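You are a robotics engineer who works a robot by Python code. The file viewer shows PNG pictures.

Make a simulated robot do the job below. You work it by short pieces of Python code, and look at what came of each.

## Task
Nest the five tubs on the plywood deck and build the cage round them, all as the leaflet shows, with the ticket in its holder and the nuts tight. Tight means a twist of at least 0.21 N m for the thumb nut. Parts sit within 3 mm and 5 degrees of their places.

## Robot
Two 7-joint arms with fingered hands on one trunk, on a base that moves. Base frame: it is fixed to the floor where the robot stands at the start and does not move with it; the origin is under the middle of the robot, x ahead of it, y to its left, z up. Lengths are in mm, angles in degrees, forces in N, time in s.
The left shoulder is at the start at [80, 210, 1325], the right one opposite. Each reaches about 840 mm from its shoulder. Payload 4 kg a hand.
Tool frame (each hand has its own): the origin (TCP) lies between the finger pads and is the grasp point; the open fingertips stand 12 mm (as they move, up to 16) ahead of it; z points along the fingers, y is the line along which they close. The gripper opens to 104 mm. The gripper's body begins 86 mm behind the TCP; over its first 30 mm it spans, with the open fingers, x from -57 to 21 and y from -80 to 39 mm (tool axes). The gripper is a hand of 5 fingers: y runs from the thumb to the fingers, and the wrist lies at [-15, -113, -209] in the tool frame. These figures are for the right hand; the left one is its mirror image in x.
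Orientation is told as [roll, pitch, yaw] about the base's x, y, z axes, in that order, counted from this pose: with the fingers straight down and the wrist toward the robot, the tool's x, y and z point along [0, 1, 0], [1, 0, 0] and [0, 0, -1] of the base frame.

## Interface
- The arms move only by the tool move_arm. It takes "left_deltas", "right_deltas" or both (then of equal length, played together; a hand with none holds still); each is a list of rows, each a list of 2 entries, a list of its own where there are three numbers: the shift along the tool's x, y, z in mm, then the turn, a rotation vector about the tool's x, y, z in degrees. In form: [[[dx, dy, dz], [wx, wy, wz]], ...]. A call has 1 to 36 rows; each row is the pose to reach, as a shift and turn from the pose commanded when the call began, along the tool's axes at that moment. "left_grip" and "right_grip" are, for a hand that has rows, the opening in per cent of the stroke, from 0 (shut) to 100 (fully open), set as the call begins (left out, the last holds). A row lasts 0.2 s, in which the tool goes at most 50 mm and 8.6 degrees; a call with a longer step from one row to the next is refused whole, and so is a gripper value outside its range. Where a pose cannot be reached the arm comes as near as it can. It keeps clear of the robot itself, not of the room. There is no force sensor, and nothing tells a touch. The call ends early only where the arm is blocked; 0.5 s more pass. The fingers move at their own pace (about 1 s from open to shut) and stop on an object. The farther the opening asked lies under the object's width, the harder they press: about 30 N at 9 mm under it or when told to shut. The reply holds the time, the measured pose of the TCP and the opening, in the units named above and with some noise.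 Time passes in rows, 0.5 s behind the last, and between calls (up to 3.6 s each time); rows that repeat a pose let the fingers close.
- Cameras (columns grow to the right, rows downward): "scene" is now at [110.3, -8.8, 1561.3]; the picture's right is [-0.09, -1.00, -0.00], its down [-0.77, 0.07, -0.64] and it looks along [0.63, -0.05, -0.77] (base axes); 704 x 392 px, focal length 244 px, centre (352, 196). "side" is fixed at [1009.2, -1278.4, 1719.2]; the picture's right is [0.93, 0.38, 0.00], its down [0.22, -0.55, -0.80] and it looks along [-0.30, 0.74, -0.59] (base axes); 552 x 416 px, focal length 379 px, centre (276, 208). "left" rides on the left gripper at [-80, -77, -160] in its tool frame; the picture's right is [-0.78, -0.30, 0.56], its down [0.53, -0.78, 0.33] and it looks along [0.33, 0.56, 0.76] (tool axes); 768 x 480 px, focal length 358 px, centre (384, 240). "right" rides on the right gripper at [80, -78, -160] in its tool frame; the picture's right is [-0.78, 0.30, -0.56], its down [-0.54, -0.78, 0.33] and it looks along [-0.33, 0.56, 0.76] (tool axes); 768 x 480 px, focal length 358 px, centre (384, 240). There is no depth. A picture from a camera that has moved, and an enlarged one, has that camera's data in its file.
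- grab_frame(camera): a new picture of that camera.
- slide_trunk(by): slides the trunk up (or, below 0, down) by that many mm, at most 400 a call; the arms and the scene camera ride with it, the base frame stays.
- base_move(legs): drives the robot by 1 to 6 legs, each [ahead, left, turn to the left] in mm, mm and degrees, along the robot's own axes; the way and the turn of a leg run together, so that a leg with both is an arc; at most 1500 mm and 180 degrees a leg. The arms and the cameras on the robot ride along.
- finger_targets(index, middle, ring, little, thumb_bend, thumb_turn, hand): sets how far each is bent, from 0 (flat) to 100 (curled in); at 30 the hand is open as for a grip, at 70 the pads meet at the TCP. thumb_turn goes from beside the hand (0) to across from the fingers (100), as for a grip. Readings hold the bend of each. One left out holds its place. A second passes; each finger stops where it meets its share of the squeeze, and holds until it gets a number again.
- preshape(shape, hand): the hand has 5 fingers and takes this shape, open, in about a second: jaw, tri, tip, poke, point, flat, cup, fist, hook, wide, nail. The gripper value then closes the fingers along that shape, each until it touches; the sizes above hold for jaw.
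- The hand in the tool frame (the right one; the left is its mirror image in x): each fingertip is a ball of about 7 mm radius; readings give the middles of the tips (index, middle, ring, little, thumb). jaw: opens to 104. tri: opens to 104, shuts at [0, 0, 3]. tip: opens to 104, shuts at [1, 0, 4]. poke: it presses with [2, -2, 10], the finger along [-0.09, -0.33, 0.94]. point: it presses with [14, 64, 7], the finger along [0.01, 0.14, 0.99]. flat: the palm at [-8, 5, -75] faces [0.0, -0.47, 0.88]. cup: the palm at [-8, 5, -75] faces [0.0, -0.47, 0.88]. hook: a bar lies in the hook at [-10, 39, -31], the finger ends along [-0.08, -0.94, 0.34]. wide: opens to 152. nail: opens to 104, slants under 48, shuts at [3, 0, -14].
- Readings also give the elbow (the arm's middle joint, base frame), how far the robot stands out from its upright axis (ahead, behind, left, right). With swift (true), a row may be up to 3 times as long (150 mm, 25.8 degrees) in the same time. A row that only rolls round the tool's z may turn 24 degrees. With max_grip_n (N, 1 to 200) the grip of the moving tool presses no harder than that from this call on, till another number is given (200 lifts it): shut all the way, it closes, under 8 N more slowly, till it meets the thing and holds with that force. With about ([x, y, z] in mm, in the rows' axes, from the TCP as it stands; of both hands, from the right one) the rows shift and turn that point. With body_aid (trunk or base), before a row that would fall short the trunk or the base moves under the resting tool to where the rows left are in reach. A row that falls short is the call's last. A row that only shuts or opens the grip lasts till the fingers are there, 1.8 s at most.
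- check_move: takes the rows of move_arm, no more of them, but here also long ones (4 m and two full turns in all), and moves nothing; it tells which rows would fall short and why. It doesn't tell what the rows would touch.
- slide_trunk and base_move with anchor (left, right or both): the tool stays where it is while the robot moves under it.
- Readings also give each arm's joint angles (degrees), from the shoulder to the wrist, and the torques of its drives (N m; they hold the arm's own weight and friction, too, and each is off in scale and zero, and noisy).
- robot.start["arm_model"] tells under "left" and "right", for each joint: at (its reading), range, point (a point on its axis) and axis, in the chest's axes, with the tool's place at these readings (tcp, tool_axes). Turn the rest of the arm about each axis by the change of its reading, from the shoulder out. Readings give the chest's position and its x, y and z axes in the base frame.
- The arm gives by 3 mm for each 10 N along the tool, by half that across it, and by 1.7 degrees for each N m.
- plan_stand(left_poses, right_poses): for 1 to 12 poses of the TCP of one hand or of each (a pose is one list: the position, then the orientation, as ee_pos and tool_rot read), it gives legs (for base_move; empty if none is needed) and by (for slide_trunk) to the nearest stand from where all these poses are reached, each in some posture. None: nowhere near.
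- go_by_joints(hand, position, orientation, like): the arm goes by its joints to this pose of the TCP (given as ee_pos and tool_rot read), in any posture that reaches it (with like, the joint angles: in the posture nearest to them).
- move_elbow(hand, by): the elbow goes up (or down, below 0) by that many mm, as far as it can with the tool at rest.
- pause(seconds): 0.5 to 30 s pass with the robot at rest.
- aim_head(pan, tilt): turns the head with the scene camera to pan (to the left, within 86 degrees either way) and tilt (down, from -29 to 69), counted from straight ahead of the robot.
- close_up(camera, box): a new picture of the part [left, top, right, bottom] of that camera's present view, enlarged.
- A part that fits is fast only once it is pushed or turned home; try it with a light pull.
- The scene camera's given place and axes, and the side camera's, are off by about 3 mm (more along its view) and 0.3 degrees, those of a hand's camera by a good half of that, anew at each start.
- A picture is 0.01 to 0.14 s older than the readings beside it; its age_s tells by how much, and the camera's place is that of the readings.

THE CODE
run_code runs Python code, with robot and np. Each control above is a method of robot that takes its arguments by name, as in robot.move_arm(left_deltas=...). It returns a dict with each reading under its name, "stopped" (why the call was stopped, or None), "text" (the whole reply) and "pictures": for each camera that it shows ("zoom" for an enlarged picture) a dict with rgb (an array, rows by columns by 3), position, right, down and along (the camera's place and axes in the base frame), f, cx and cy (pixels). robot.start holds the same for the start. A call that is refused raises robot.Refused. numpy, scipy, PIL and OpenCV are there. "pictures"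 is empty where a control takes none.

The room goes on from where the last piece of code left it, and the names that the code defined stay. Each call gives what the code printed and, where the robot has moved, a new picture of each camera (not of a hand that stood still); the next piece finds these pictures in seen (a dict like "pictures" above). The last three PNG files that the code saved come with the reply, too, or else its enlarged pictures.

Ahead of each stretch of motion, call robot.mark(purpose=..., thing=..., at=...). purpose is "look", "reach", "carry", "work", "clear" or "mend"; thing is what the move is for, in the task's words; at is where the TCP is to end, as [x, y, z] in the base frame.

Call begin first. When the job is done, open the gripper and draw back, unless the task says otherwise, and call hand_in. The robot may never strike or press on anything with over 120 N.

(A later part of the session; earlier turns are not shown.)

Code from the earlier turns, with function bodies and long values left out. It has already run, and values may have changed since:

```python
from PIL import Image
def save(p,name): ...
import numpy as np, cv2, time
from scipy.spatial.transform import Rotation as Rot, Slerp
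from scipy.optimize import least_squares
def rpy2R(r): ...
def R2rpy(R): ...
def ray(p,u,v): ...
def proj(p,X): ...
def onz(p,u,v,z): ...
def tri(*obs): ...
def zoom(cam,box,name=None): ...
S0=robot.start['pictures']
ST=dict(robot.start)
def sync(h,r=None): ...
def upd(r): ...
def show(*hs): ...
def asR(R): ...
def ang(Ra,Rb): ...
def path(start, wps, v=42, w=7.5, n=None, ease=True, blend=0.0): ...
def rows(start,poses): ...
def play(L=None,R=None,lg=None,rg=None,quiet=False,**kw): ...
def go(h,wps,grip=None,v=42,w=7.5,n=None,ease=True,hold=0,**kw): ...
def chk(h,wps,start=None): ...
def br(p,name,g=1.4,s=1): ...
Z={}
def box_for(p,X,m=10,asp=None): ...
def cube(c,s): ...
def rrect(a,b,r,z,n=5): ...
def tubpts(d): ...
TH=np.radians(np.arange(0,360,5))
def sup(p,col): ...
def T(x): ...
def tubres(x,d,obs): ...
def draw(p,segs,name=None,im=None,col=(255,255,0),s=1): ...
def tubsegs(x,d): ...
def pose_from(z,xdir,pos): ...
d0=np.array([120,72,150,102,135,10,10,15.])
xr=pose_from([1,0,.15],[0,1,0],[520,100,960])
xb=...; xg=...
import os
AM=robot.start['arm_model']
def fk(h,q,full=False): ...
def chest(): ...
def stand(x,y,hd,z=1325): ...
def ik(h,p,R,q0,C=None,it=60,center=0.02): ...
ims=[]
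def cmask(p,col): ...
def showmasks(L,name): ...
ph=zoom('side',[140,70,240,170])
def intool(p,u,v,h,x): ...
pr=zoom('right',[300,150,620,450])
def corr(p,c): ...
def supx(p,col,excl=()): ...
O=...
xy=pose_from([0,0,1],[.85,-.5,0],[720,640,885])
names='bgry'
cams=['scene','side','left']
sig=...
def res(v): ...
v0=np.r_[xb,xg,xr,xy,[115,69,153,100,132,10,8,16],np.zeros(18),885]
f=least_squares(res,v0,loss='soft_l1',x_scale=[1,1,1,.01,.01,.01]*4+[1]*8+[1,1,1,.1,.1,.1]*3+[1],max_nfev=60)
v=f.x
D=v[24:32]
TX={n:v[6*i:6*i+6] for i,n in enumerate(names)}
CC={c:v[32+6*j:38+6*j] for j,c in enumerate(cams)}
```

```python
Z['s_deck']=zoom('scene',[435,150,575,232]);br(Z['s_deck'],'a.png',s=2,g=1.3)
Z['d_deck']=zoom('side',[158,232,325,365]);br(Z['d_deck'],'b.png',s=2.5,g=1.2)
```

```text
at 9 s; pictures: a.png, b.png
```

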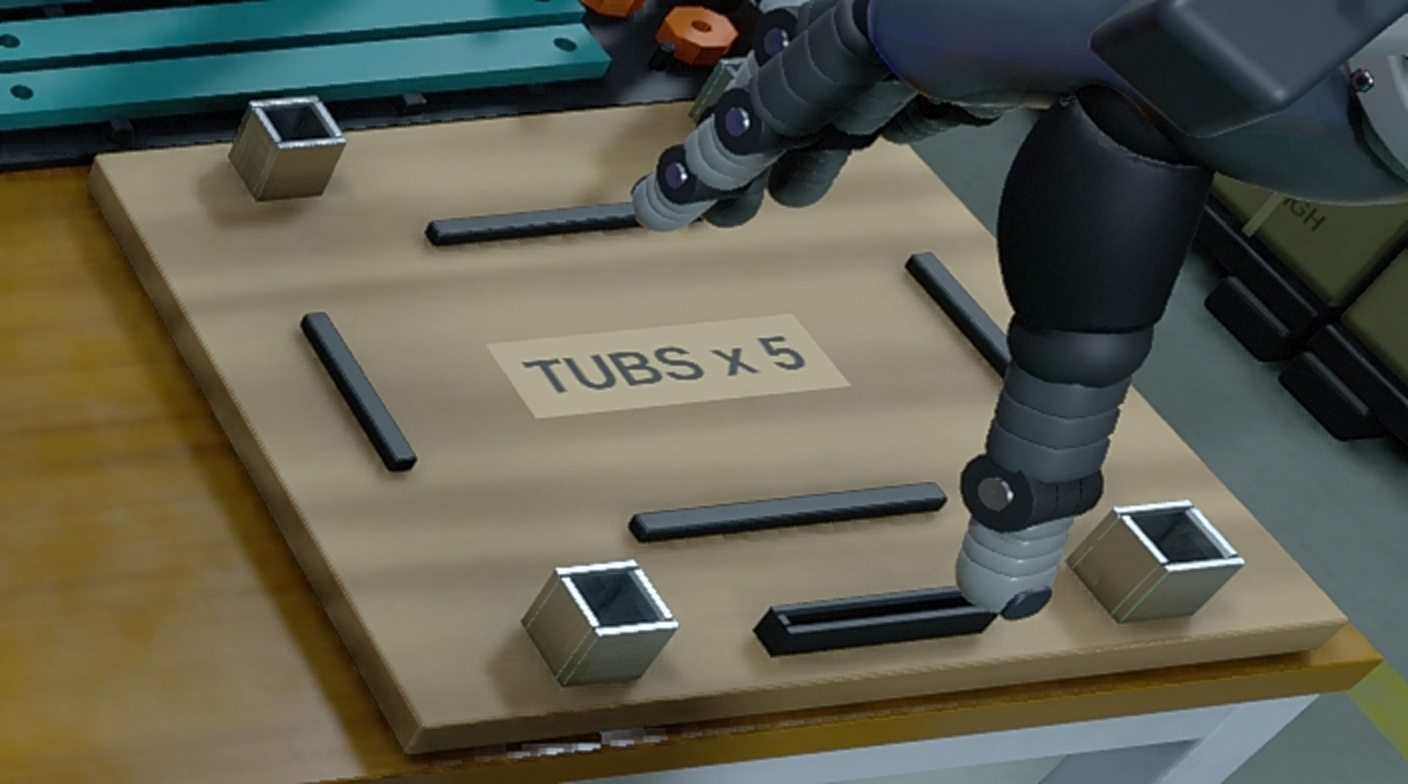

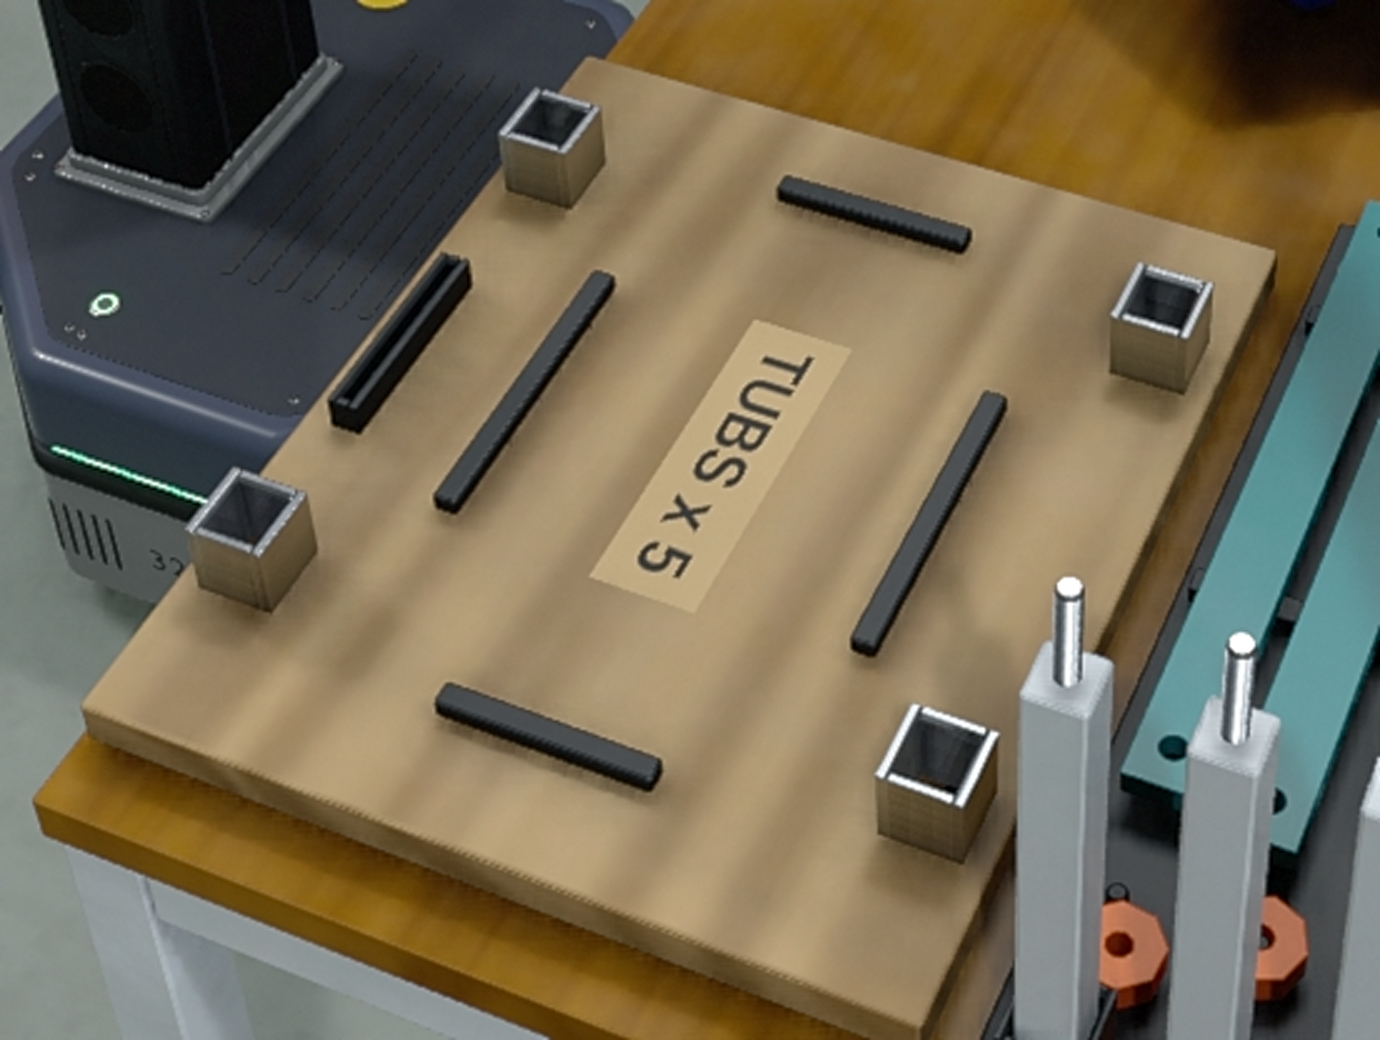

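```python
def C(p,c): return corr(p,CC[c])
ps,pd=C(Z['s_deck'],'scene'),C(Z['d_deck'],'side')
PT={'lab FL':((487,345),(853,349)),'lab FR':((792,314),(696,613)),'lab NR':((851,385),(589,577)),'lab NL':((537,418),(755,318)),
'deck FL':((94,155),(1275,251)),'deck NL':((420,729),(587,57)),'deck NR':((1347,620),(82,708)),
'sNL':((617,596),(550,118)),'sNR':((1177,534),(248,511)),'sFL':((296,120),(1162,299))}
for n,(a,b) in PT.items(): print(n,tri((ps,a[0]/2,a[1]/2),(pd,b[0]/2.5,b[1]/2.5)))
for n,uv,z in[('left cleat near',(783,184),911),('left cleat far',(968,236),911),('near cleat L',(604,274),911),('near cleat R',(445,497),911),('far cleat L',(996,396),911),('far cleat R',(863,641),911),('right cleat N',(441,695),911),('right cleat F',(657,767),911),('sFR',(938,755),935),('deckFR',(918,1029),906),('holder L',(456,256),918),('holder R',(341,403),918)]:
    print(n,onz(pd,uv[0]/2.5,uv[1]/2.5,z))
```

```text
lab FL (array([ 680.5, -588. ,  908.5]), [0.2, 0.2])
lab FR (array([ 680.6, -717.3,  908.3]), [0.1, 0.1])
lab NR (array([ 640.7, -717.6,  908.6]), [0.6, 0.6])
lab NL (array([ 640.7, -587.7,  908.9]), [0.1, 0.1])
deck FL (array([ 809.4, -478.3,  907.2]), [0.6, 0.6])
deck NL (array([ 511.8, -478.2,  906.2]), [0.8, 0.8])
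deck NR (array([ 512.1, -826.9,  906.9]), [0.6, 0.6])
sNL (array([ 535.2, -547.5,  938.8]), [0.5, 0.5])
sNR (array([ 535.3, -757.1,  938.1]), [0.7, 0.7])
sFL (array([ 786.4, -547.4,  938.1]), [0.7, 0.7])
left cleat near [ 620.7 -520.8  911. ]
left cleat far [ 698.5 -519.7  911. ]
near cleat L [ 578.9 -590.9  911. ]
near cleat R [ 578.3 -707.9  911. ]
far cleat L [ 738.8 -591.2  911. ]
far cleat R [ 738.1 -708.4  911. ]
right cleat N [ 619.3 -780.5  911. ]
right cleat F [ 697.1 -778.3  911. ]
sFR [ 785.1 -755.9  935. ]
deckFR [ 808.3 -827.   906. ]
holder L [ 526.5 -609.7  918. ]
holder R [ 525.7 -689.5  918. ]
at 9 s; pictures: none, as the robot has not moved
```

```python
DK=np.array([660.7,-652.5,908.]);ZB=888.5
def H(R,t): M=np.eye(4);M[:3,:3]=R;M[:3,3]=t;return M
def HX(x): return H(*T(x))
def PR(M): return (M[:3,3].copy(),M[:3,:3].copy())
def Ht(t): return H(np.eye(3),t)
def Hr(axis,deg,about=(0,0,0)):
    axis=np.array(axis,float);R=Rot.from_rotvec(axis/np.linalg.norm(axis)*np.radians(deg)).as_matrix();a=np.array(about,float);return H(R,a-R@a)
inv=np.linalg.inv
# tub frame: x long, y "inward" from the held wall, z up
def Gtub(depth=40,th=27,s=0,slant=0):
    a=np.radians(10+th);z=np.array([0,np.sin(a),-np.cos(a)]);y=np.array([0,np.cos(a),np.sin(a)]);x=np.cross(y,z)
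    hz=132-depth;p=np.array([s,-(68.3+0.175*hz),hz]);M=H(np.c_[x,y,z],p-3*z)
    return Hr([0,np.cos(np.radians(10)),np.sin(np.radians(10))],slant,p)@M
Mb=HX(TX['b']);G=Gtub()
Mdeck=H(Rot.from_euler('z',-90,degrees=True).as_matrix(),DK)
print(R2rpy((Mb@G)[:3,:3]),(Mb@G)[:3,3],R2rpy((Mdeck@G)[:3,:3]),(Mdeck@G)[:3,3])
wall=np.array([0,-np.sin(np.radians(10)),np.cos(np.radians(10))])
def upright_seq(M,lift=100,n=6):
    tilt=np.degrees(np.arccos(M[2,2]));out=[]
    for k in range(1,n+1):
        u=k/n;out.append(Ht([0,0,2+lift*max(0,(u-.3)/.7)**1.3])@M@Hr([1,0,0],tilt*u,[0,69,0]))
    return out
seq=[Ht([0,0,70])@Mb@Ht(wall*80),Mb@Ht(wall*80),Mb]+upright_seq(Mb)+[Ht([0,0,100])@Mdeck,Mdeck]
print([round(m[2,2],2) for m in seq])
def evalseq(h,Ms,Cst,q0=None,verbose=False):
    q=q0 if q0 is not None else ST[h+'_joint angles'];worst=0;mm=999
    for M in Ms:
        q,ep,er,m,pts=ik(h,M[:3,3],M[:3,:3],q,Cst,it=40);worst=max(worst,ep+er*3);mm=min(mm,m)
        if verbose: print(M[:3,3],R2rpy(M[:3,:3]),'q',q,'err %.1f %.1f'%(ep,er),'elbow',pts[3],'wrist',pts[5])
    return round(worst,1),round(mm,1)
for x,y,z in[(130,-250,1325),(130,-250,1400),(130,-150,1400),(130,-350,1400),(100,-250,1450),(150,-200,1325)]:
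    print(x,y,z,evalseq('right',[m@G for m in seq],stand(x,y,0,z)))
evalseq('right',[m@G for m in seq],stand(130,-200,0,1325),verbose=True)
print('base front',onz(Z['s_all'],350,372,230),onz(Z['s_all'],350,372,150))
print('lower shelf',tri((C(Z['s_all'],'scene'),477,299),(Z['r_all'],308,394)))
```

```text
[ 0.1 38.5 56.1] [ 706.6 -209.8 1062.8] [  0. -37.   0.] [ 574.5 -652.5 1002.4]
[np.float64(0.25), np.float64(0.25), np.float64(0.25), np.float64(0.45), np.float64(0.64), np.float64(0.79), np.float64(0.9), np.float64(0.98), np.float64(1.0), np.float64(1.0), np.float64(1.0)]
130 -250 1325 (np.float64(58.5), np.float64(1.0))
130 -250 1400 (np.float64(57.3), np.float64(1.0))
130 -150 1400 (np.float64(20.3), np.float64(1.0))
130 -350 1400 (np.float64(104.0), np.float64(1.0))
100 -250 1450 (np.float64(85.3), np.float64(1.0))
150 -200 1325 (np.float64(23.6), np.float64(1.0))
[ 747.3 -149.4 1165.9] [ 0.1 38.5 56.1] q [-25.1  96.4 -61.6   3.   61.2 -92.9 -28.5] err 19.3 6.5 elbow [ 488.6 -297.2 1350.4] wrist [ 742.1 -143.6 1401.3]
[ 747.3 -149.4 1095.9] [ 0.1 38.5 56.1] q [-25.1  89.9 -60.2   3.   59.6 -87.1 -28.5] err 17.1 5.8 elbow [ 489.2 -296.5 1315.6] wrist [ 746.4 -141.6 1333.3]
[ 706.6 -209.8 1062.8] [ 0.1 38.5 56.1] q [-12.1  81.5 -63.   24.3  61.5 -94.3 -22.5] err 0.0 0.0 elbow [ 502.9 -364.  1272.7] wrist [ 742.4 -183.9 1297.2]
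[ 684.7 -242.3 1072.1] [ 0.1 25.9 56.1] q [  9.4  75.1 -66.1  58.5  67.  -90.8 -12.4] err 0.0 0.0 elbow [ 491.4 -473.3 1241.3] wrist [ 691.5 -259.5 1309.9]
[ 662.5 -275.4 1072.6] [ 0.  13.4 56.1] q [ 26.9  69.3 -68.7  79.1  69.5 -82.3 -10.8] err 0.0 0.0 elbow [ 450.2 -550.7 1213.7] wrist [ 640.5 -335.4 1302.4]
[ 641.  -307.3 1080.2] [ 0.   0.8 56.1] q [ 43.1  62.5 -69.6  93.2  71.8 -74.6 -15.4] err 0.0 0.0 elbow [ 389.8 -601.7 1181.6] wrist [ 591.8 -407.6 1291. ]
[ 621.2 -336.7 1085.5] [  0.  -11.8  56.1] q [ 58.3  52.7 -69.8 101.5  76.  -69.  -26.8] err 0.0 0.0 elbow [ 317.7 -618.  1138.9] wrist [ 547.9 -472.9 1267.1]
[ 604.1 -362.1 1087.1] [  0.1 -24.4  56. ] q [ 71.7  40.1 -68.5 104.2  83.1 -68.6 -43.5] err 0.0 0.0 elbow [ 252.  -592.5 1091.7] wrist [ 510.7 -528.  1230.7]
[ 590.5 -382.2 1085.3] [  0.1 -37.   56. ] q [ 79.9  25.9 -62.6 101.9  90.1 -75.2 -60.6] err 0.0 0.0 elbow [ 214.8 -532.4 1051.7] wrist [ 482.2 -570.4 1184.1]
[ 574.5 -652.5 1102.4] [  0. -37.   0.] q [ 84.   15.  -27.3 107.3  63.5 -69.4 -47.6] err 0.0 0.0 elbow [ 208.1 -469.8 1031.3] wrist [ 358.  -667.6 1201.2]
[ 574.5 -652.5 1002.4] [  0. -37.   0.] q [ 74.    5.3 -14.7  95.6  67.5 -64.4 -69.2] err 0.0 0.0 elbow [ 208.4 -418.  1025.1] wrist [ 357.9 -667.6 1101.2]
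base front [255.  -22.9 230. ] [263.7 -23.6 150. ]
lower shelf (array([ 549.9, -873.5,  -17.5]), [4.4, 4.4])
at 9 s; pictures: none, as the robot has not moved
```

```python
seq=[Ht([0,0,60])@Mb@Ht(wall*65),Mb@Ht(wall*65),Mb]+upright_seq(Mb)+[Ht([0,0,100])@Mdeck,Mdeck]
for x,y,z in[(190,-100,1325),(190,-200,1325),(190,-250,1325),(170,-150,1325),(190,-150,1400),(200,-200,1400)]:
    print(x,y,z,evalseq('right',[m@G for m in seq],stand(x,y,0,z)))
evalseq('right',[m@G for m in seq],stand(190,-170,0,1325),verbose=True)
Mr=HX(TX['r'])@Hr([0,0,1],180)
sr=[Ht([0,0,60])@Mr@Ht(wall*65),Mr@Ht(wall*65),Mr]+upright_seq(Mr)
for h in('left','right'):
  for x,y,z in[(190,-170,1325),(190,-170,1425),(190,200,1325),(150,-300,1325)]:
    print(h,x,y,z,evalseq(h,[m@G for m in sr],stand(x,y,0,z)))
evalseq('left',[m@G for m in sr],stand(190,-170,0,1325),verbose=True)
pz=zoom('scene',[380,215,600,330]);br(pz,'a.png',s=1.5,g=1.6)
```

```text
190 -100 1325 (np.float64(0.0), np.float64(10.8))
190 -200 1325 (np.float64(0.0), np.float64(1.0))
190 -250 1325 (np.float64(3.6), np.float64(1.0))
170 -150 1325 (np.float64(0.0), np.float64(12.7))
190 -150 1400 (np.float64(85.2), np.float64(1.0))
200 -200 1400 (np.float64(12.6), np.float64(1.0))
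[ 739.6 -160.8 1149.7] [ 0.1 38.5 56.1] q [ -10.3   89.8  -68.2   33.1   71.1 -103.1  -14.7] err 0.0 0.0 elbow [ 568.7 -342.8 1317.6] wrist [ 775.5 -134.8 1384.1]
[ 739.6 -160.8 1089.7] [ 0.1 38.5 56.1] q [ -9.1  84.6 -73.2  34.7  72.9 -96.5 -13.8] err 0.0 0.0 elbow [ 567.7 -349.8 1292.1] wrist [ 775.5 -134.8 1324.1]
[ 706.6 -209.8 1062.8] [ 0.1 38.5 56.1] q [  5.1  81.1 -80.1  55.8  77.1 -94.6  -6.5] err 0.0 0.0 elbow [ 563.2 -424.4 1276.4] wrist [ 742.4 -183.8 1297.2]
[ 684.7 -242.3 1072.1] [ 0.1 25.9 56.1] q [ 23.2  79.9 -81.   78.9  78.8 -85.7  -1.8] err 0.0 0.0 elbow [ 533.6 -512.5 1270.7] wrist [ 691.5 -259.5 1309.9]
[ 662.5 -275.4 1072.6] [ 0.  13.4 56.1] q [ 40.6  75.  -81.2  95.6  77.3 -76.3  -3.5] err 0.0 0.0 elbow [ 477.  -581.4 1245.8] wrist [ 640.5 -335.3 1302.4]
[ 641.  -307.3 1080.2] [ 0.   0.8 56.1] q [ 58.2  67.6 -80.9 107.   78.  -69.1 -12. ] err 0.0 0.0 elbow [ 399.2 -623.4 1208.7] wrist [ 591.8 -407.6 1291. ]
[ 621.2 -336.7 1085.5] [  0.  -11.8  56.1] q [ 75.9  56.6 -81.2 112.7  83.1 -65.5 -27.9] err 0.0 0.0 elbow [ 312.1 -624.6 1158.4] wrist [ 547.9 -472.9 1267.1]
[ 604.1 -362.1 1087.1] [  0.1 -24.4  56. ] q [ 92.2  42.7 -81.2 112.8  91.2 -69.1 -47.6] err 0.0 0.0 elbow [ 243.1 -578.9 1103.3] wrist [ 510.7 -528.  1230.7]
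[ 590.5 -382.2 1085.3] [  0.1 -37.   56. ] q [102.1  23.  -72.8 108.2  94.  -84.6 -63.5] err 0.0 0.0 elbow [ 228.8 -484.  1047.2] wrist [ 482.2 -570.4 1184.1]
[ 574.5 -652.5 1102.4] [  0. -37.   0.] q [ 84.7  14.6 -13.4 106.5  69.5 -81.8 -54.6] err 0.0 0.0 elbow [ 271.6 -435.6 1030.4] wrist [ 358.  -667.6 1201.2]
[ 574.5 -652.5 1002.4] [  0. -37.   0.] q [ 74.2   5.9  -1.1  94.8  70.6 -77.2 -74.6] err 0.0 0.0 elbow [ 273.6 -389.1 1025.1] wrist [ 357.9 -667.6 1101.2]
left 190 -170 1325 (np.float64(152.6), np.float64(1.0))
left 190 -170 1425 (np.float64(174.0), np.float64(1.0))
left 190 200 1325 (np.float64(12.6), np.float64(1.0))
left 150 -300 1325 (np.float64(0.0), np.float64(1.0))
right 190 -170 1325 (np.float64(16.4), np.float64(1.0))
right 190 -170 1425 (np.float64(21.0), np.float64(1.0))
right 190 200 1325 (np.float64(101.9), np.float64(1.0))
right 150 -300 1325 (np.float64(120.9), np.float64(1.0))
[ 653.1   90.7 1149.9] [-0.  38.2 -7.1] q [ 48.1  94.1 -82.8  80.3  93.4 -99.1  25.6] err 0.0 0.0 elbow [ 455.6  277.8 1344. ] wrist [ 695.   100.5 1384.5]
[ 653.1   90.7 1089.9] [-0.  38.2 -7.1] q [ 48.6  89.8 -90.1  81.4  90.4 -91.1  25.7] err 0.0 0.0 elbow [ 453.8  279.9 1324.3] wrist [ 695.   100.5 1324.5]
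[ 594.6   98.  1062.6] [-0.  38.2 -7.1] q [ 58.1  88.1 -94.3  95.7  88.4 -87.2  30.6] err 0.0 0.0 elbow [ 411.9  306.9 1316.8] wrist [ 636.5  107.8 1297.2]
[ 555.8  102.8 1071.7] [-0.  25.7 -7.1] q [ 73.4  87.9 -92.5 115.3  80.5 -79.6  35.6] err 0.0 0.0 elbow [ 336.8  334.8 1314.8] wrist [ 546.3  119.1 1309.5]
[ 516.5  107.8 1072. ] [-0.  13.2 -7.1] q [ 91.9  84.7 -94.9 132.1  69.3 -70.3  35.6] err 0.0 0.0 elbow [ 240.2  339.8 1298.6] wrist [ 456.   130.4 1301.6]
[ 478.5  112.5 1079.6] [-0.   0.6 -7.1] q [ 106.   117.5 -116.9  144.5   46.4  -24.2   58.3] err 0.0 0.0 elbow [ 180.5  289.  1470.8] wrist [ 370.   141.2 1290.1]
[ 443.5  116.9 1084.9] [ -0.  -11.9  -7.1] q [ 106.   123.  -146.   146.   -53.4  -24.1  137.9] err 22.9 1.7 elbow [ 192.1  272.2 1501.8] wrist [ 315.3  151.2 1255.6]
[ 413.3  120.7 1086.6] [ -0.  -24.5  -7.1] q [ 106.   123.  -146.   146.   -57.6  -25.6  141. ] err 56.0 11.9 elbow [ 192.1  272.2 1501.8] wrist [ 315.3  151.2 1255.6]
[ 389.3  123.7 1084.9] [ -0.  -37.   -7.1] q [ 106.   123.  -146.   146.   -62.3  -27.7  144.4] err 88.0 21.5 elbow [ 192.1  272.2 1501.8] wrist [ 315.3  151.2 1255.6]
at 9 s; pictures: a.png
```

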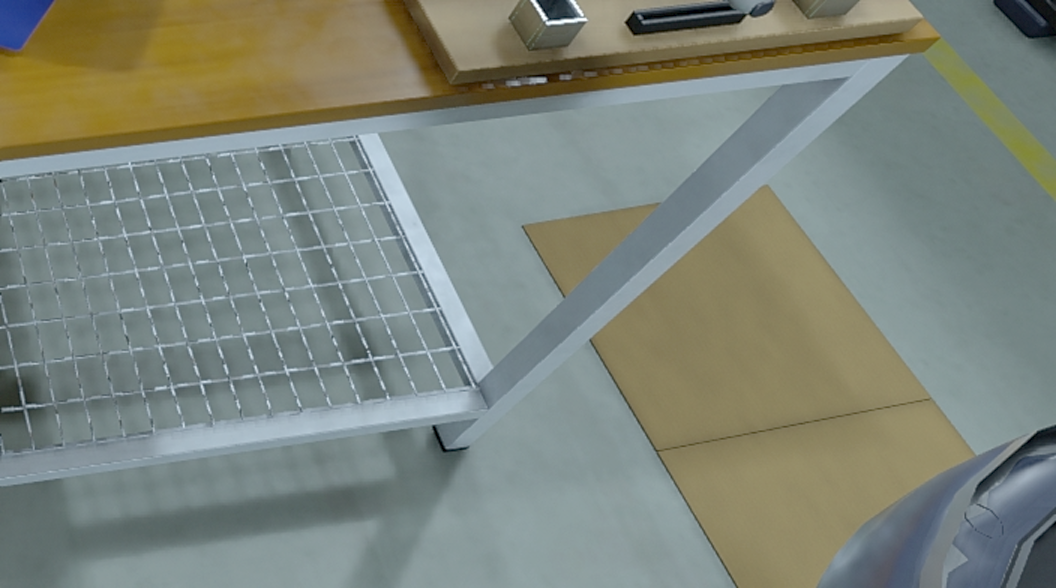

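```python
def base_to(x,y,hd=0,via=(),**kw):
    cx,cy,ch=ST['robot x, y, heading'];legs=[]
    for (X,Y,Hd) in list(via)+[(x,y,hd)]:
        d=np.array([X-cx,Y-cy]);dt=np.radians(Hd-ch);a=np.radians(ch+(Hd-ch)/2)
        k=1 if abs(dt)<1e-6 else (dt/2)/np.sin(dt/2)
        legs.append([round(k*(d[0]*np.cos(a)+d[1]*np.sin(a)),1),round(k*(-d[0]*np.sin(a)+d[1]*np.cos(a)),1),round(Hd-ch,2)]);cx,cy,ch=X,Y,Hd
    r=upd(robot.base_move(legs=legs,**kw));sync('left');sync('right')
    print(legs,'->',ST['robot x, y, heading'],'stopped',r['stopped']);return r
def head(p,t): return upd(robot.aim_head(pan=p,tilt=t))
def mark(purpose,thing,at): robot.mark(purpose=purpose,thing=thing,at=[round(float(x),1) for x in at])
mark('reach','blue tub',(Mb@G)[:3,3])
base_to(165,-150);head(-18,55);show()
```

```text
[[np.float64(166.2), np.float64(-149.5), -0.1]] -> [167.9, -148.9, -0.4] stopped None
left pos [495.2, 248.9, 1239.3] rot [-0.1, 0.0, -0.1] w 103.7 | cmd [ 495.3  248.9 1239.3] [ 0.   0.1 -0.1] q [98.7, 73.7, -43.8, 118.0, 87.4, -101.8, 10.4] elbow [189.9, 338.9, 1226.4]
right pos [582.7, -570.9, 1190.2] rot [0.1, 0.1, -0.1] w 103.4 | cmd [ 584.2 -570.1 1191.1] [ 0.1  0.2 -0.1] q [74.8, 58.0, -36.9, 107.0, 58.9, -106.5, 0.0] elbow [298.8, -600.8, 1152.5]
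at 13 s; pictures: scene, right, left, side
```

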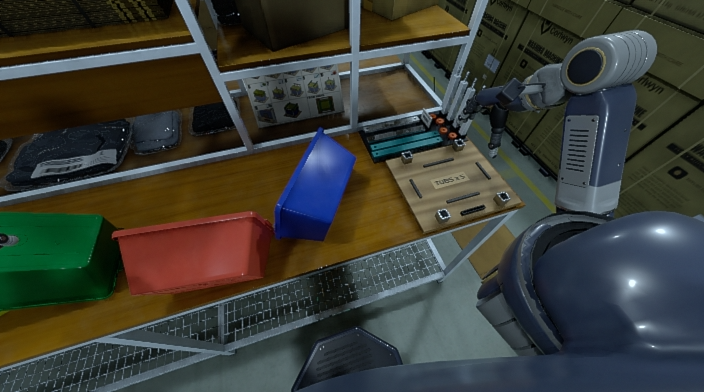

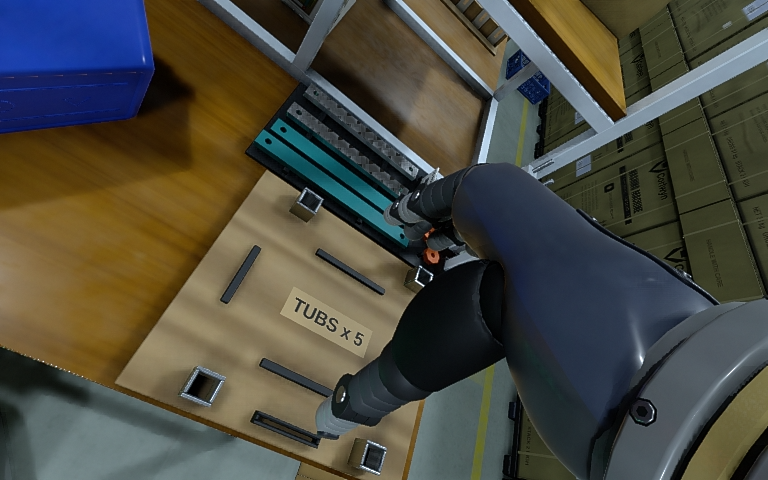

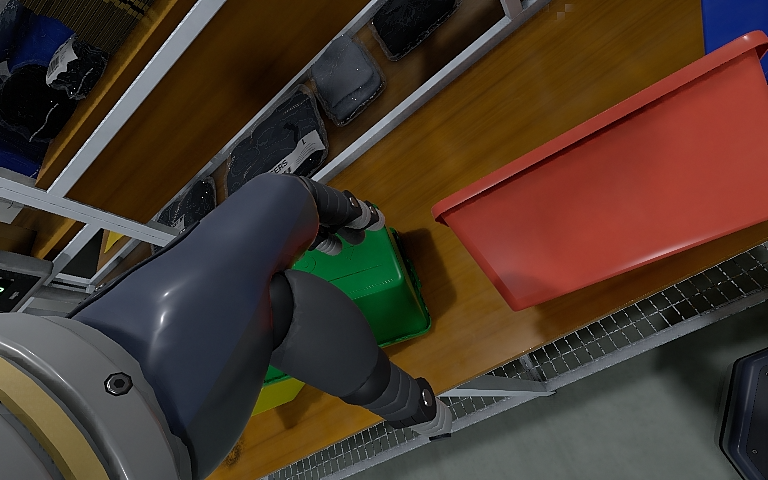

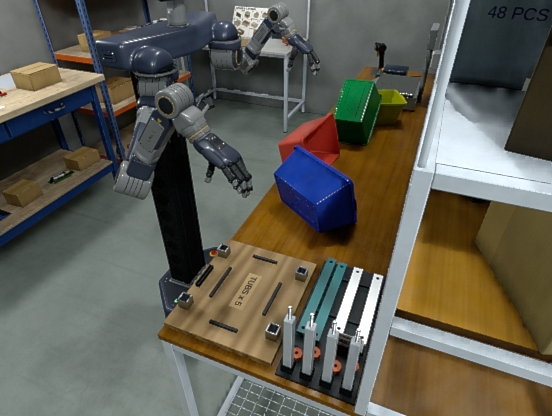

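```python
Z['r_deck']=zoom('right',[110,160,450,480]);Z['s_deck2']=zoom('scene',[380,130,535,240]);Z['s_tray2']=zoom('scene',[350,65,490,170])
br(Z['r_deck'],'a.png',s=2,g=1.3);br(Z['s_deck2'],'b.png',s=2,g=1.3);br(Z['s_tray2'],'c.png',s=2,g=1.5)
ps_=[robot.grab_frame(camera='right') for _ in range(6)]
print(ps_[0].keys());print([p['pictures']['right']['position'] for p in ps_])
```

```text
dict_keys(['stopped', 'text', 'taken', 'pictures'])
[array([ 506.5, -489. , 1352.6]), array([ 506.5, -489. , 1352.6]), array([ 506.5, -489. , 1352.6]), array([ 506.5, -489. , 1352.6]), array([ 506.5, -489. , 1352.6]), array([ 506.5, -489. , 1352.6])]
at 13 s; pictures: a.png, b.png, c.png
```

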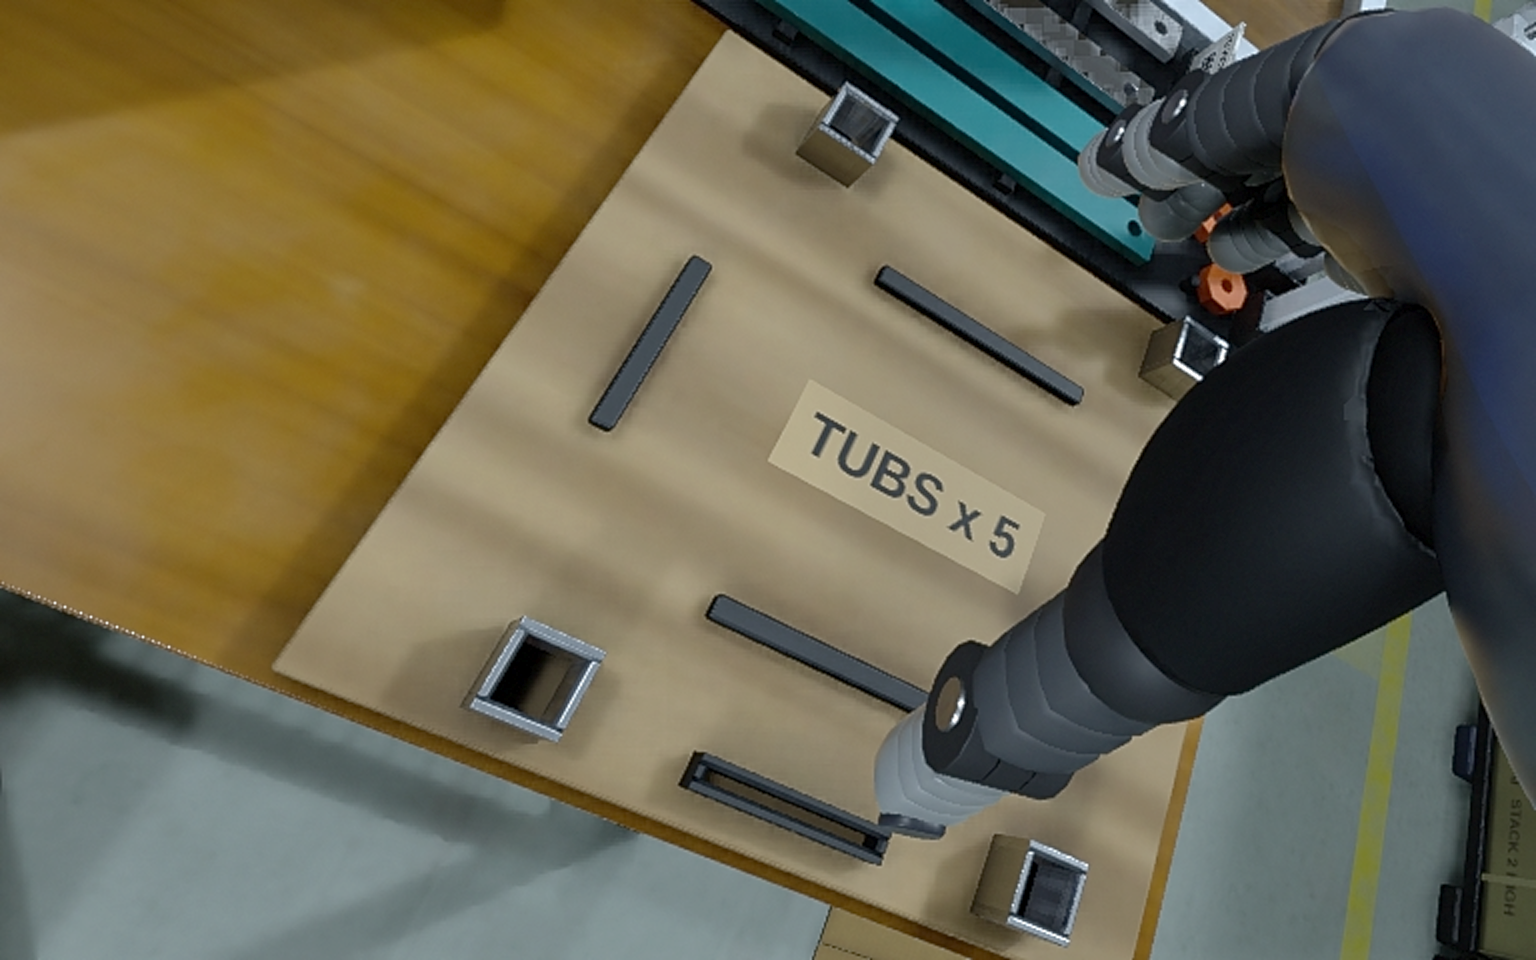

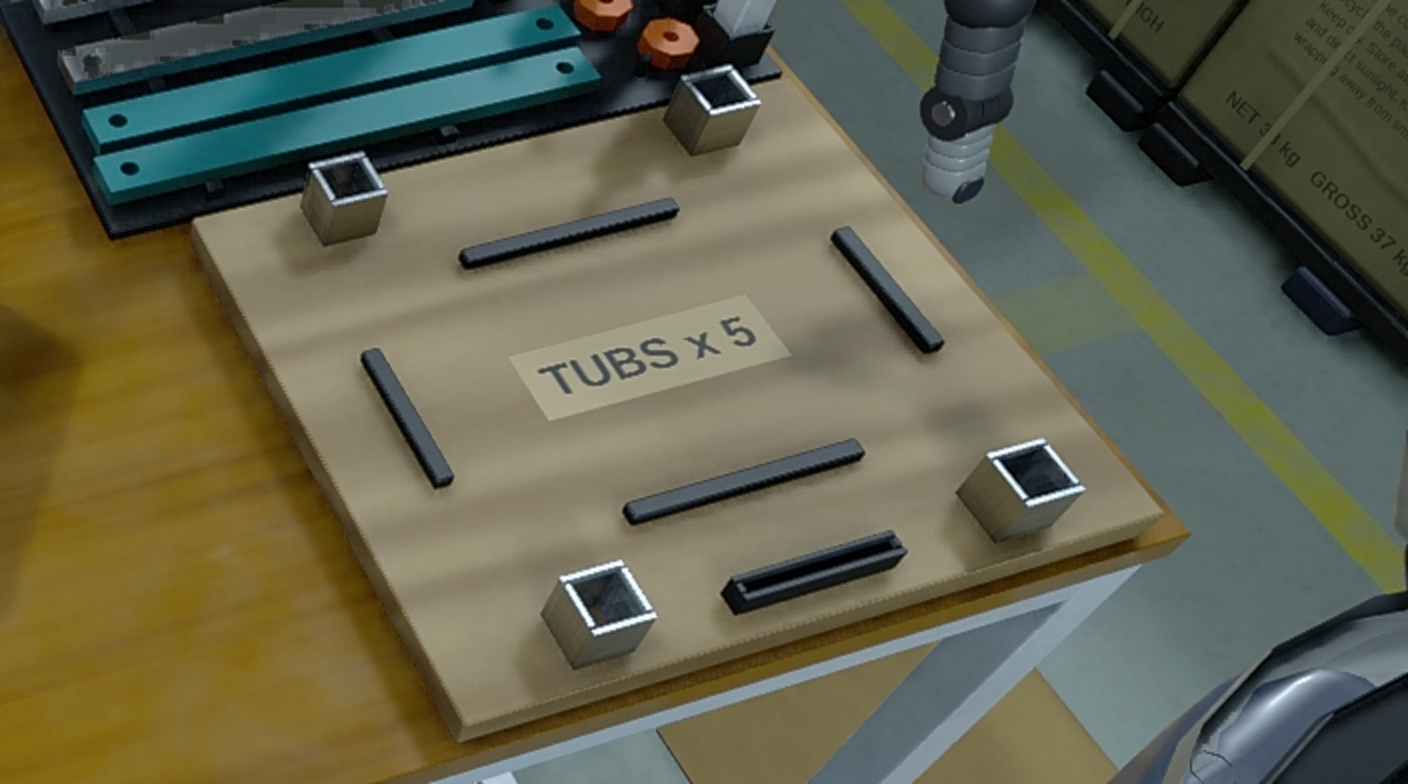

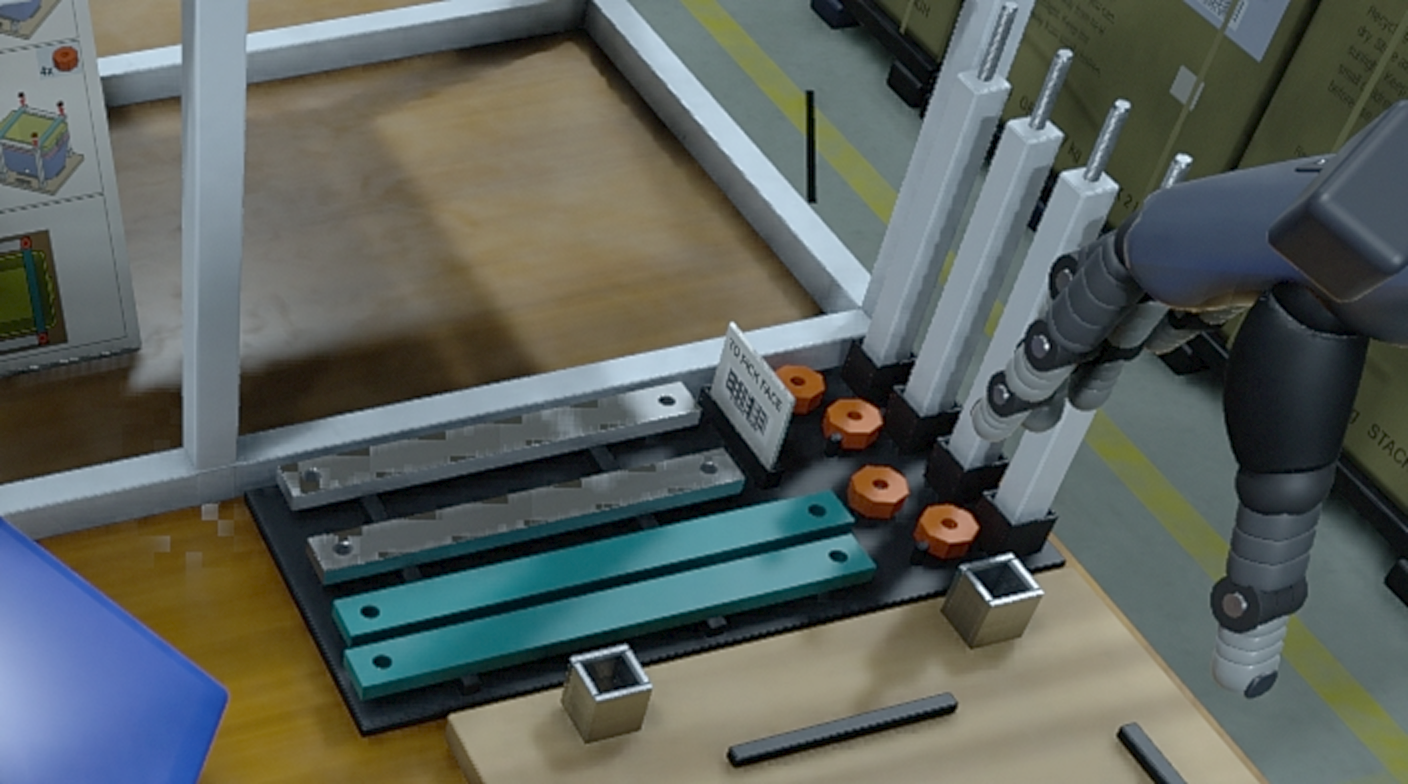

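```python
OBS=[]  # (cam, pic, name, u, v)
def add(cam,p,s,d):
    for n,(u,v) in d.items(): OBS.append((cam,p,n,u/s,v/s))
add('scene',Z['s_deck'],2,{n:a for n,(a,b) in PT.items()});add('side',Z['d_deck'],2.5,{n:b for n,(a,b) in PT.items()});add('side',Z['d_deck'],2.5,{'sFR':(938,755)})
add('right',Z['r_deck'],2,{'lab FL':(808,379),'lab FR':(1045,513),'lab NR':(1019,594),'lab NL':(767,460),'deck FL':(728,30),'deck NL':(273,667),'sNL':(539,679),'sNR':(1049.5,892.5),'sFL':(859,122)})
add('scene',Z['s_deck2'],2,{'lab FL':(508,356),'lab FR':(746,295),'lab NR':(792,355),'lab NL':(549,420),'deck FL':(193,218),'deck NL':(465,726),'deck NR':(1163,513),'sNL':(608,596),'sNR':(1034.5,471),'sFL':(348,176.5),'sFR':(722,88)})
def bundle(verbose=True):
    global CC,PTS
    cams=['scene','side','left','right'];ns=sorted({o[2] for o in OBS});pics=[]
    for o in OBS:
        if not any(o[1] is p for p in pics): pics.append(o[1])
    X0=[tri(*[(C(o[1],o[0]),o[3],o[4]) for o in OBS if o[2]==n])[0] for n in ns]
    pi=[[i for i,p in enumerate(pics) if p is o[1]][0] for o in OBS];pc={i:o[0] for i,o in zip(pi,OBS)}
    sp=np.array([.6,.6,.6,.05,.05,.05])
    def res(v):
        c=v[:24].reshape(4,6);e=v[24:24+6*len(pics)].reshape(-1,6);X=v[24+6*len(pics):].reshape(-1,3)
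        Q=[corr(p,c[cams.index(pc[i])]+e[i]*(pc[i]!='side')) for i,p in enumerate(pics)]
        out=[(proj(Q[i],X[ns.index(o[2])])-o[3:5])/0.7 for i,o in zip(pi,OBS)]
        return np.concatenate(out+[c[j]/sig[k] for j,k in enumerate(cams)]+[(e/sp).ravel()])
    f=least_squares(res,np.r_[np.concatenate([CC[c] for c in cams]),np.zeros(6*len(pics)),np.ravel(X0)],loss='soft_l1',x_scale='jac')
    CC={c:f.x[6*j:6*j+6] for j,c in enumerate(cams)};PTS=dict(zip(ns,f.x[24+6*len(pics):].reshape(-1,3)))
    if verbose:
        print({k:np.round(x,2).tolist() for k,x in CC.items()});print('px rms',np.sqrt(np.mean((f.fun[:2*len(OBS)]*.7)**2)))
        for n in ns: print(n,PTS[n])
        print(np.round(f.x[24:24+6*len(pics)].reshape(-1,6),2).tolist())
bundle()
seq=[Ht([0,0,60])@Mb@Ht(wall*65),Mb@Ht(wall*65),Mb]+upright_seq(Mb)+[Ht([0,0,100])@Mdeck,Mdeck]
r=chk('right',[PR(m@G) for m in seq])
```

```text
{'scene': [-0.91, -0.77, -2.19, 0.1, -0.07, -0.32], 'side': [-0.34, -0.75, -1.29, 0.04, -0.01, -0.03], 'left': [0.0, 0.0, 0.0, 0.0, -0.0, -0.0], 'right': [-0.27, 0.61, 1.06, -0.04, -0.04, 0.05]}
px rms 0.29772730478770737
deck FL [ 812.1 -477.   909. ]
deck NL [ 513.5 -476.2  907.4]
deck NR [ 513.3 -825.6  908.2]
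lab FL [ 682.4 -586.1  910. ]
lab FR [ 682.3 -716.3  909.8]
lab NL [ 642.5 -586.   910.3]
lab NR [ 642.4 -716.5  910.1]
sFL [ 789.1 -546.2  939.8]
sFR [ 788.5 -757.2  939.9]
sNL [ 536.4 -545.3  940.3]
sNR [ 536.5 -755.8  939.5]
[[0.12, -0.01, 0.09, 0.0, 0.0, 0.01], [0.0, -0.0, -0.0, 0.0, 0.0, -0.0], [-0.04, 0.09, 0.08, -0.0, -0.0, 0.0], [-0.18, -0.03, -0.13, 0.0, -0.0, -0.02]]
every row is in reach
right fingertips at the last pose, as now bent (base frame): [[621.0, -646.0, 1035.0], [622.0, -663.0, 1035.0], [620.0, -680.0, 1038.0], [607.0, -695.0, 1052.0], [527.0, -652.0, 965.0]]
at 13 s; pictures: scene, side
```

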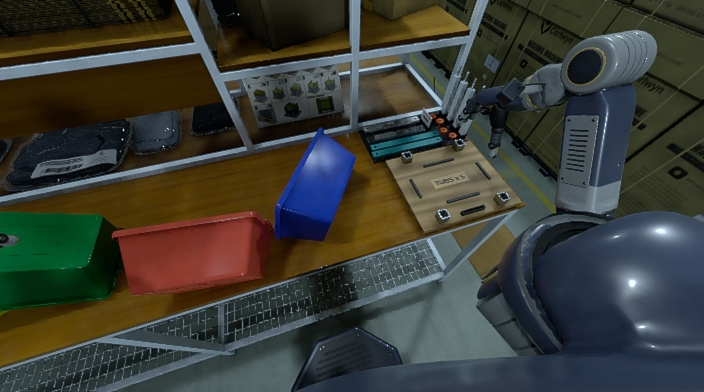

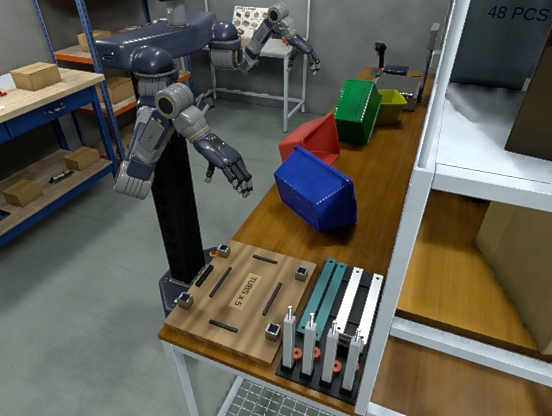

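```python
DK=np.array([662.5,-651.2,909.5]);ZB=890.5;Mdeck=H(Rot.from_euler('z',-90,degrees=True).as_matrix(),DK)
def M2x(M): return np.r_[M[:3,3],Rot.from_matrix(M[:3,:3]).as_rotvec()]
def fit_tub(M0,obs,col,prior=None):
    oo=[(C(p,c),supx(p,col,ex)) for c,p,ex in obs];x0=M2x(M0)
    f=least_squares(lambda x:np.r_[tubres(x,D,oo),(x-x0)*np.array([.01,.01,.01,1,1,1])],x0,loss='soft_l1',x_scale=[1,1,1,.01,.01,.01])
    print('fit',col,f.x[:3],'median',np.median(abs(f.fun)).round(2));return HX(f.x)
p1=zoom('scene',[255,115,375,250])
Mb=fit_tub(Mb,[('scene',Z['s_blue'],[]),('side',Z['d_blue'],[]),('scene',p1,[]),('left',S0['left'],[(190,290)])],'blue');print(np.round(Mb,3).tolist())
mark('reach','blue tub',(Mb@G)[:3,3])
A=Ht([0,0,75])@Mb@Ht(wall*60)@G;B=Mb@Ht(wall*60)@G
mid=(np.array([690,-300,1190.]),rpy2R([0,25,38]))
go('right',[mid,PR(A),PR(B)],grip=65)
draw(C(zoom('side',[240,90,380,240]),'side'),tubsegs(M2x(Mb),D),'a.png',s=1.6)
```

```text
fit blue [ 669.4 -265.3  958.2] median 1.04
[[0.83, 0.137, 0.54, 669.422], [-0.557, 0.207, 0.804, -265.342], [-0.001, -0.969, 0.248, 958.218], [0.0, 0.0, 0.0, 1.0]]
right pos [737.1, -161.8, 1089.3] rot [-0.1, 38.4, 56.3] w 69.2 | cmd [ 739.1 -161.9 1089.9] [ 0.1 38.6 56.2] q [-8.7, 85.2, -72.8, 30.2, 72.1, -95.5, -19.0] elbow [546.0, -334.7, 1296.3]
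at 16 s; pictures: scene, right, side, a.png
```

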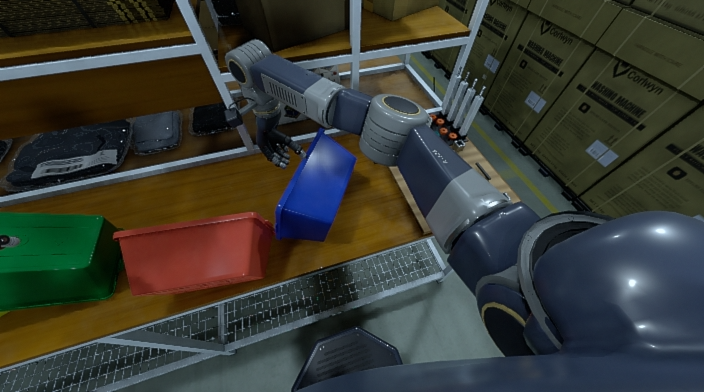

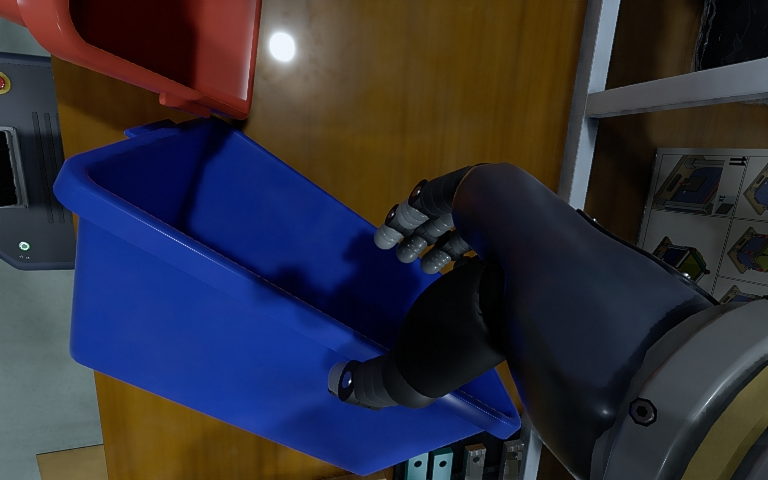

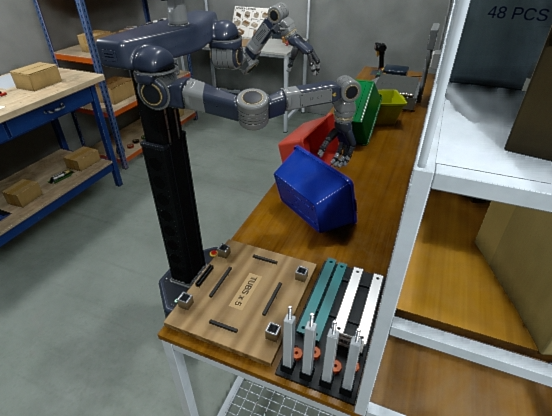

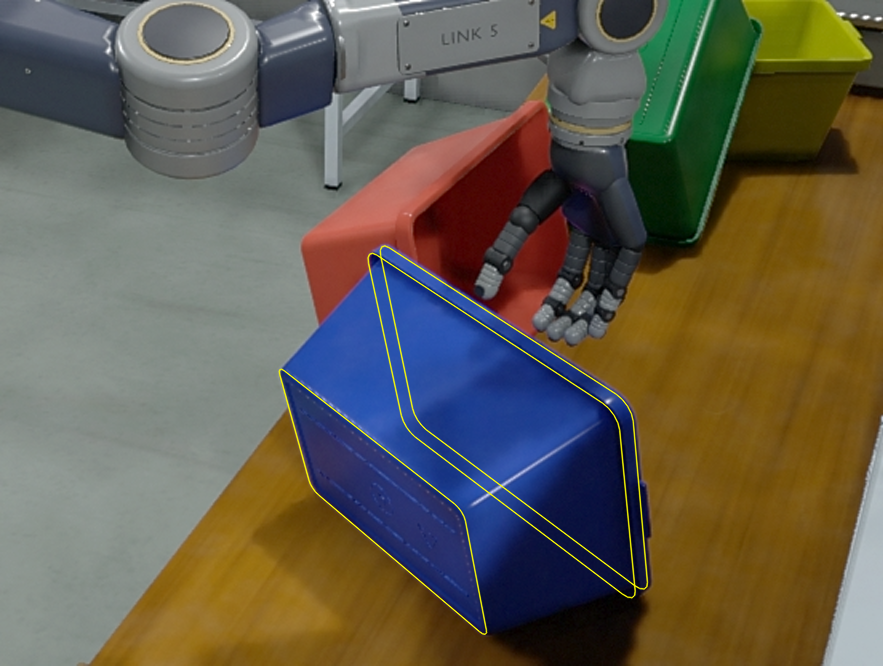

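```python
def ring(M,a,b,r,z):
    P=rrect(a,b,r,z);P=np.vstack([P,P[:1]]);return P@M[:3,:3].T+M[:3,3]
def tubdraw(M): return [ring(M,D[0],D[1],D[6],0),ring(M,D[2],D[3],D[7],D[4]),ring(M,D[2],D[3],D[7],D[4]-D[5])]
pr=seen['right'];im=draw(C(pr,'right'),tubdraw(Mb)+tubdraw(Mr),s=2);draw(C(pr,'right'),[ring(Mb,140.5,90.5,10,132)],'a.png',im=im,col=(0,255,0),s=2)
br(zoom('right',[640,130,768,330]),'b.png',g=1.8,s=1.5)
```

```text
at 16 s; pictures: a.png, b.png
```

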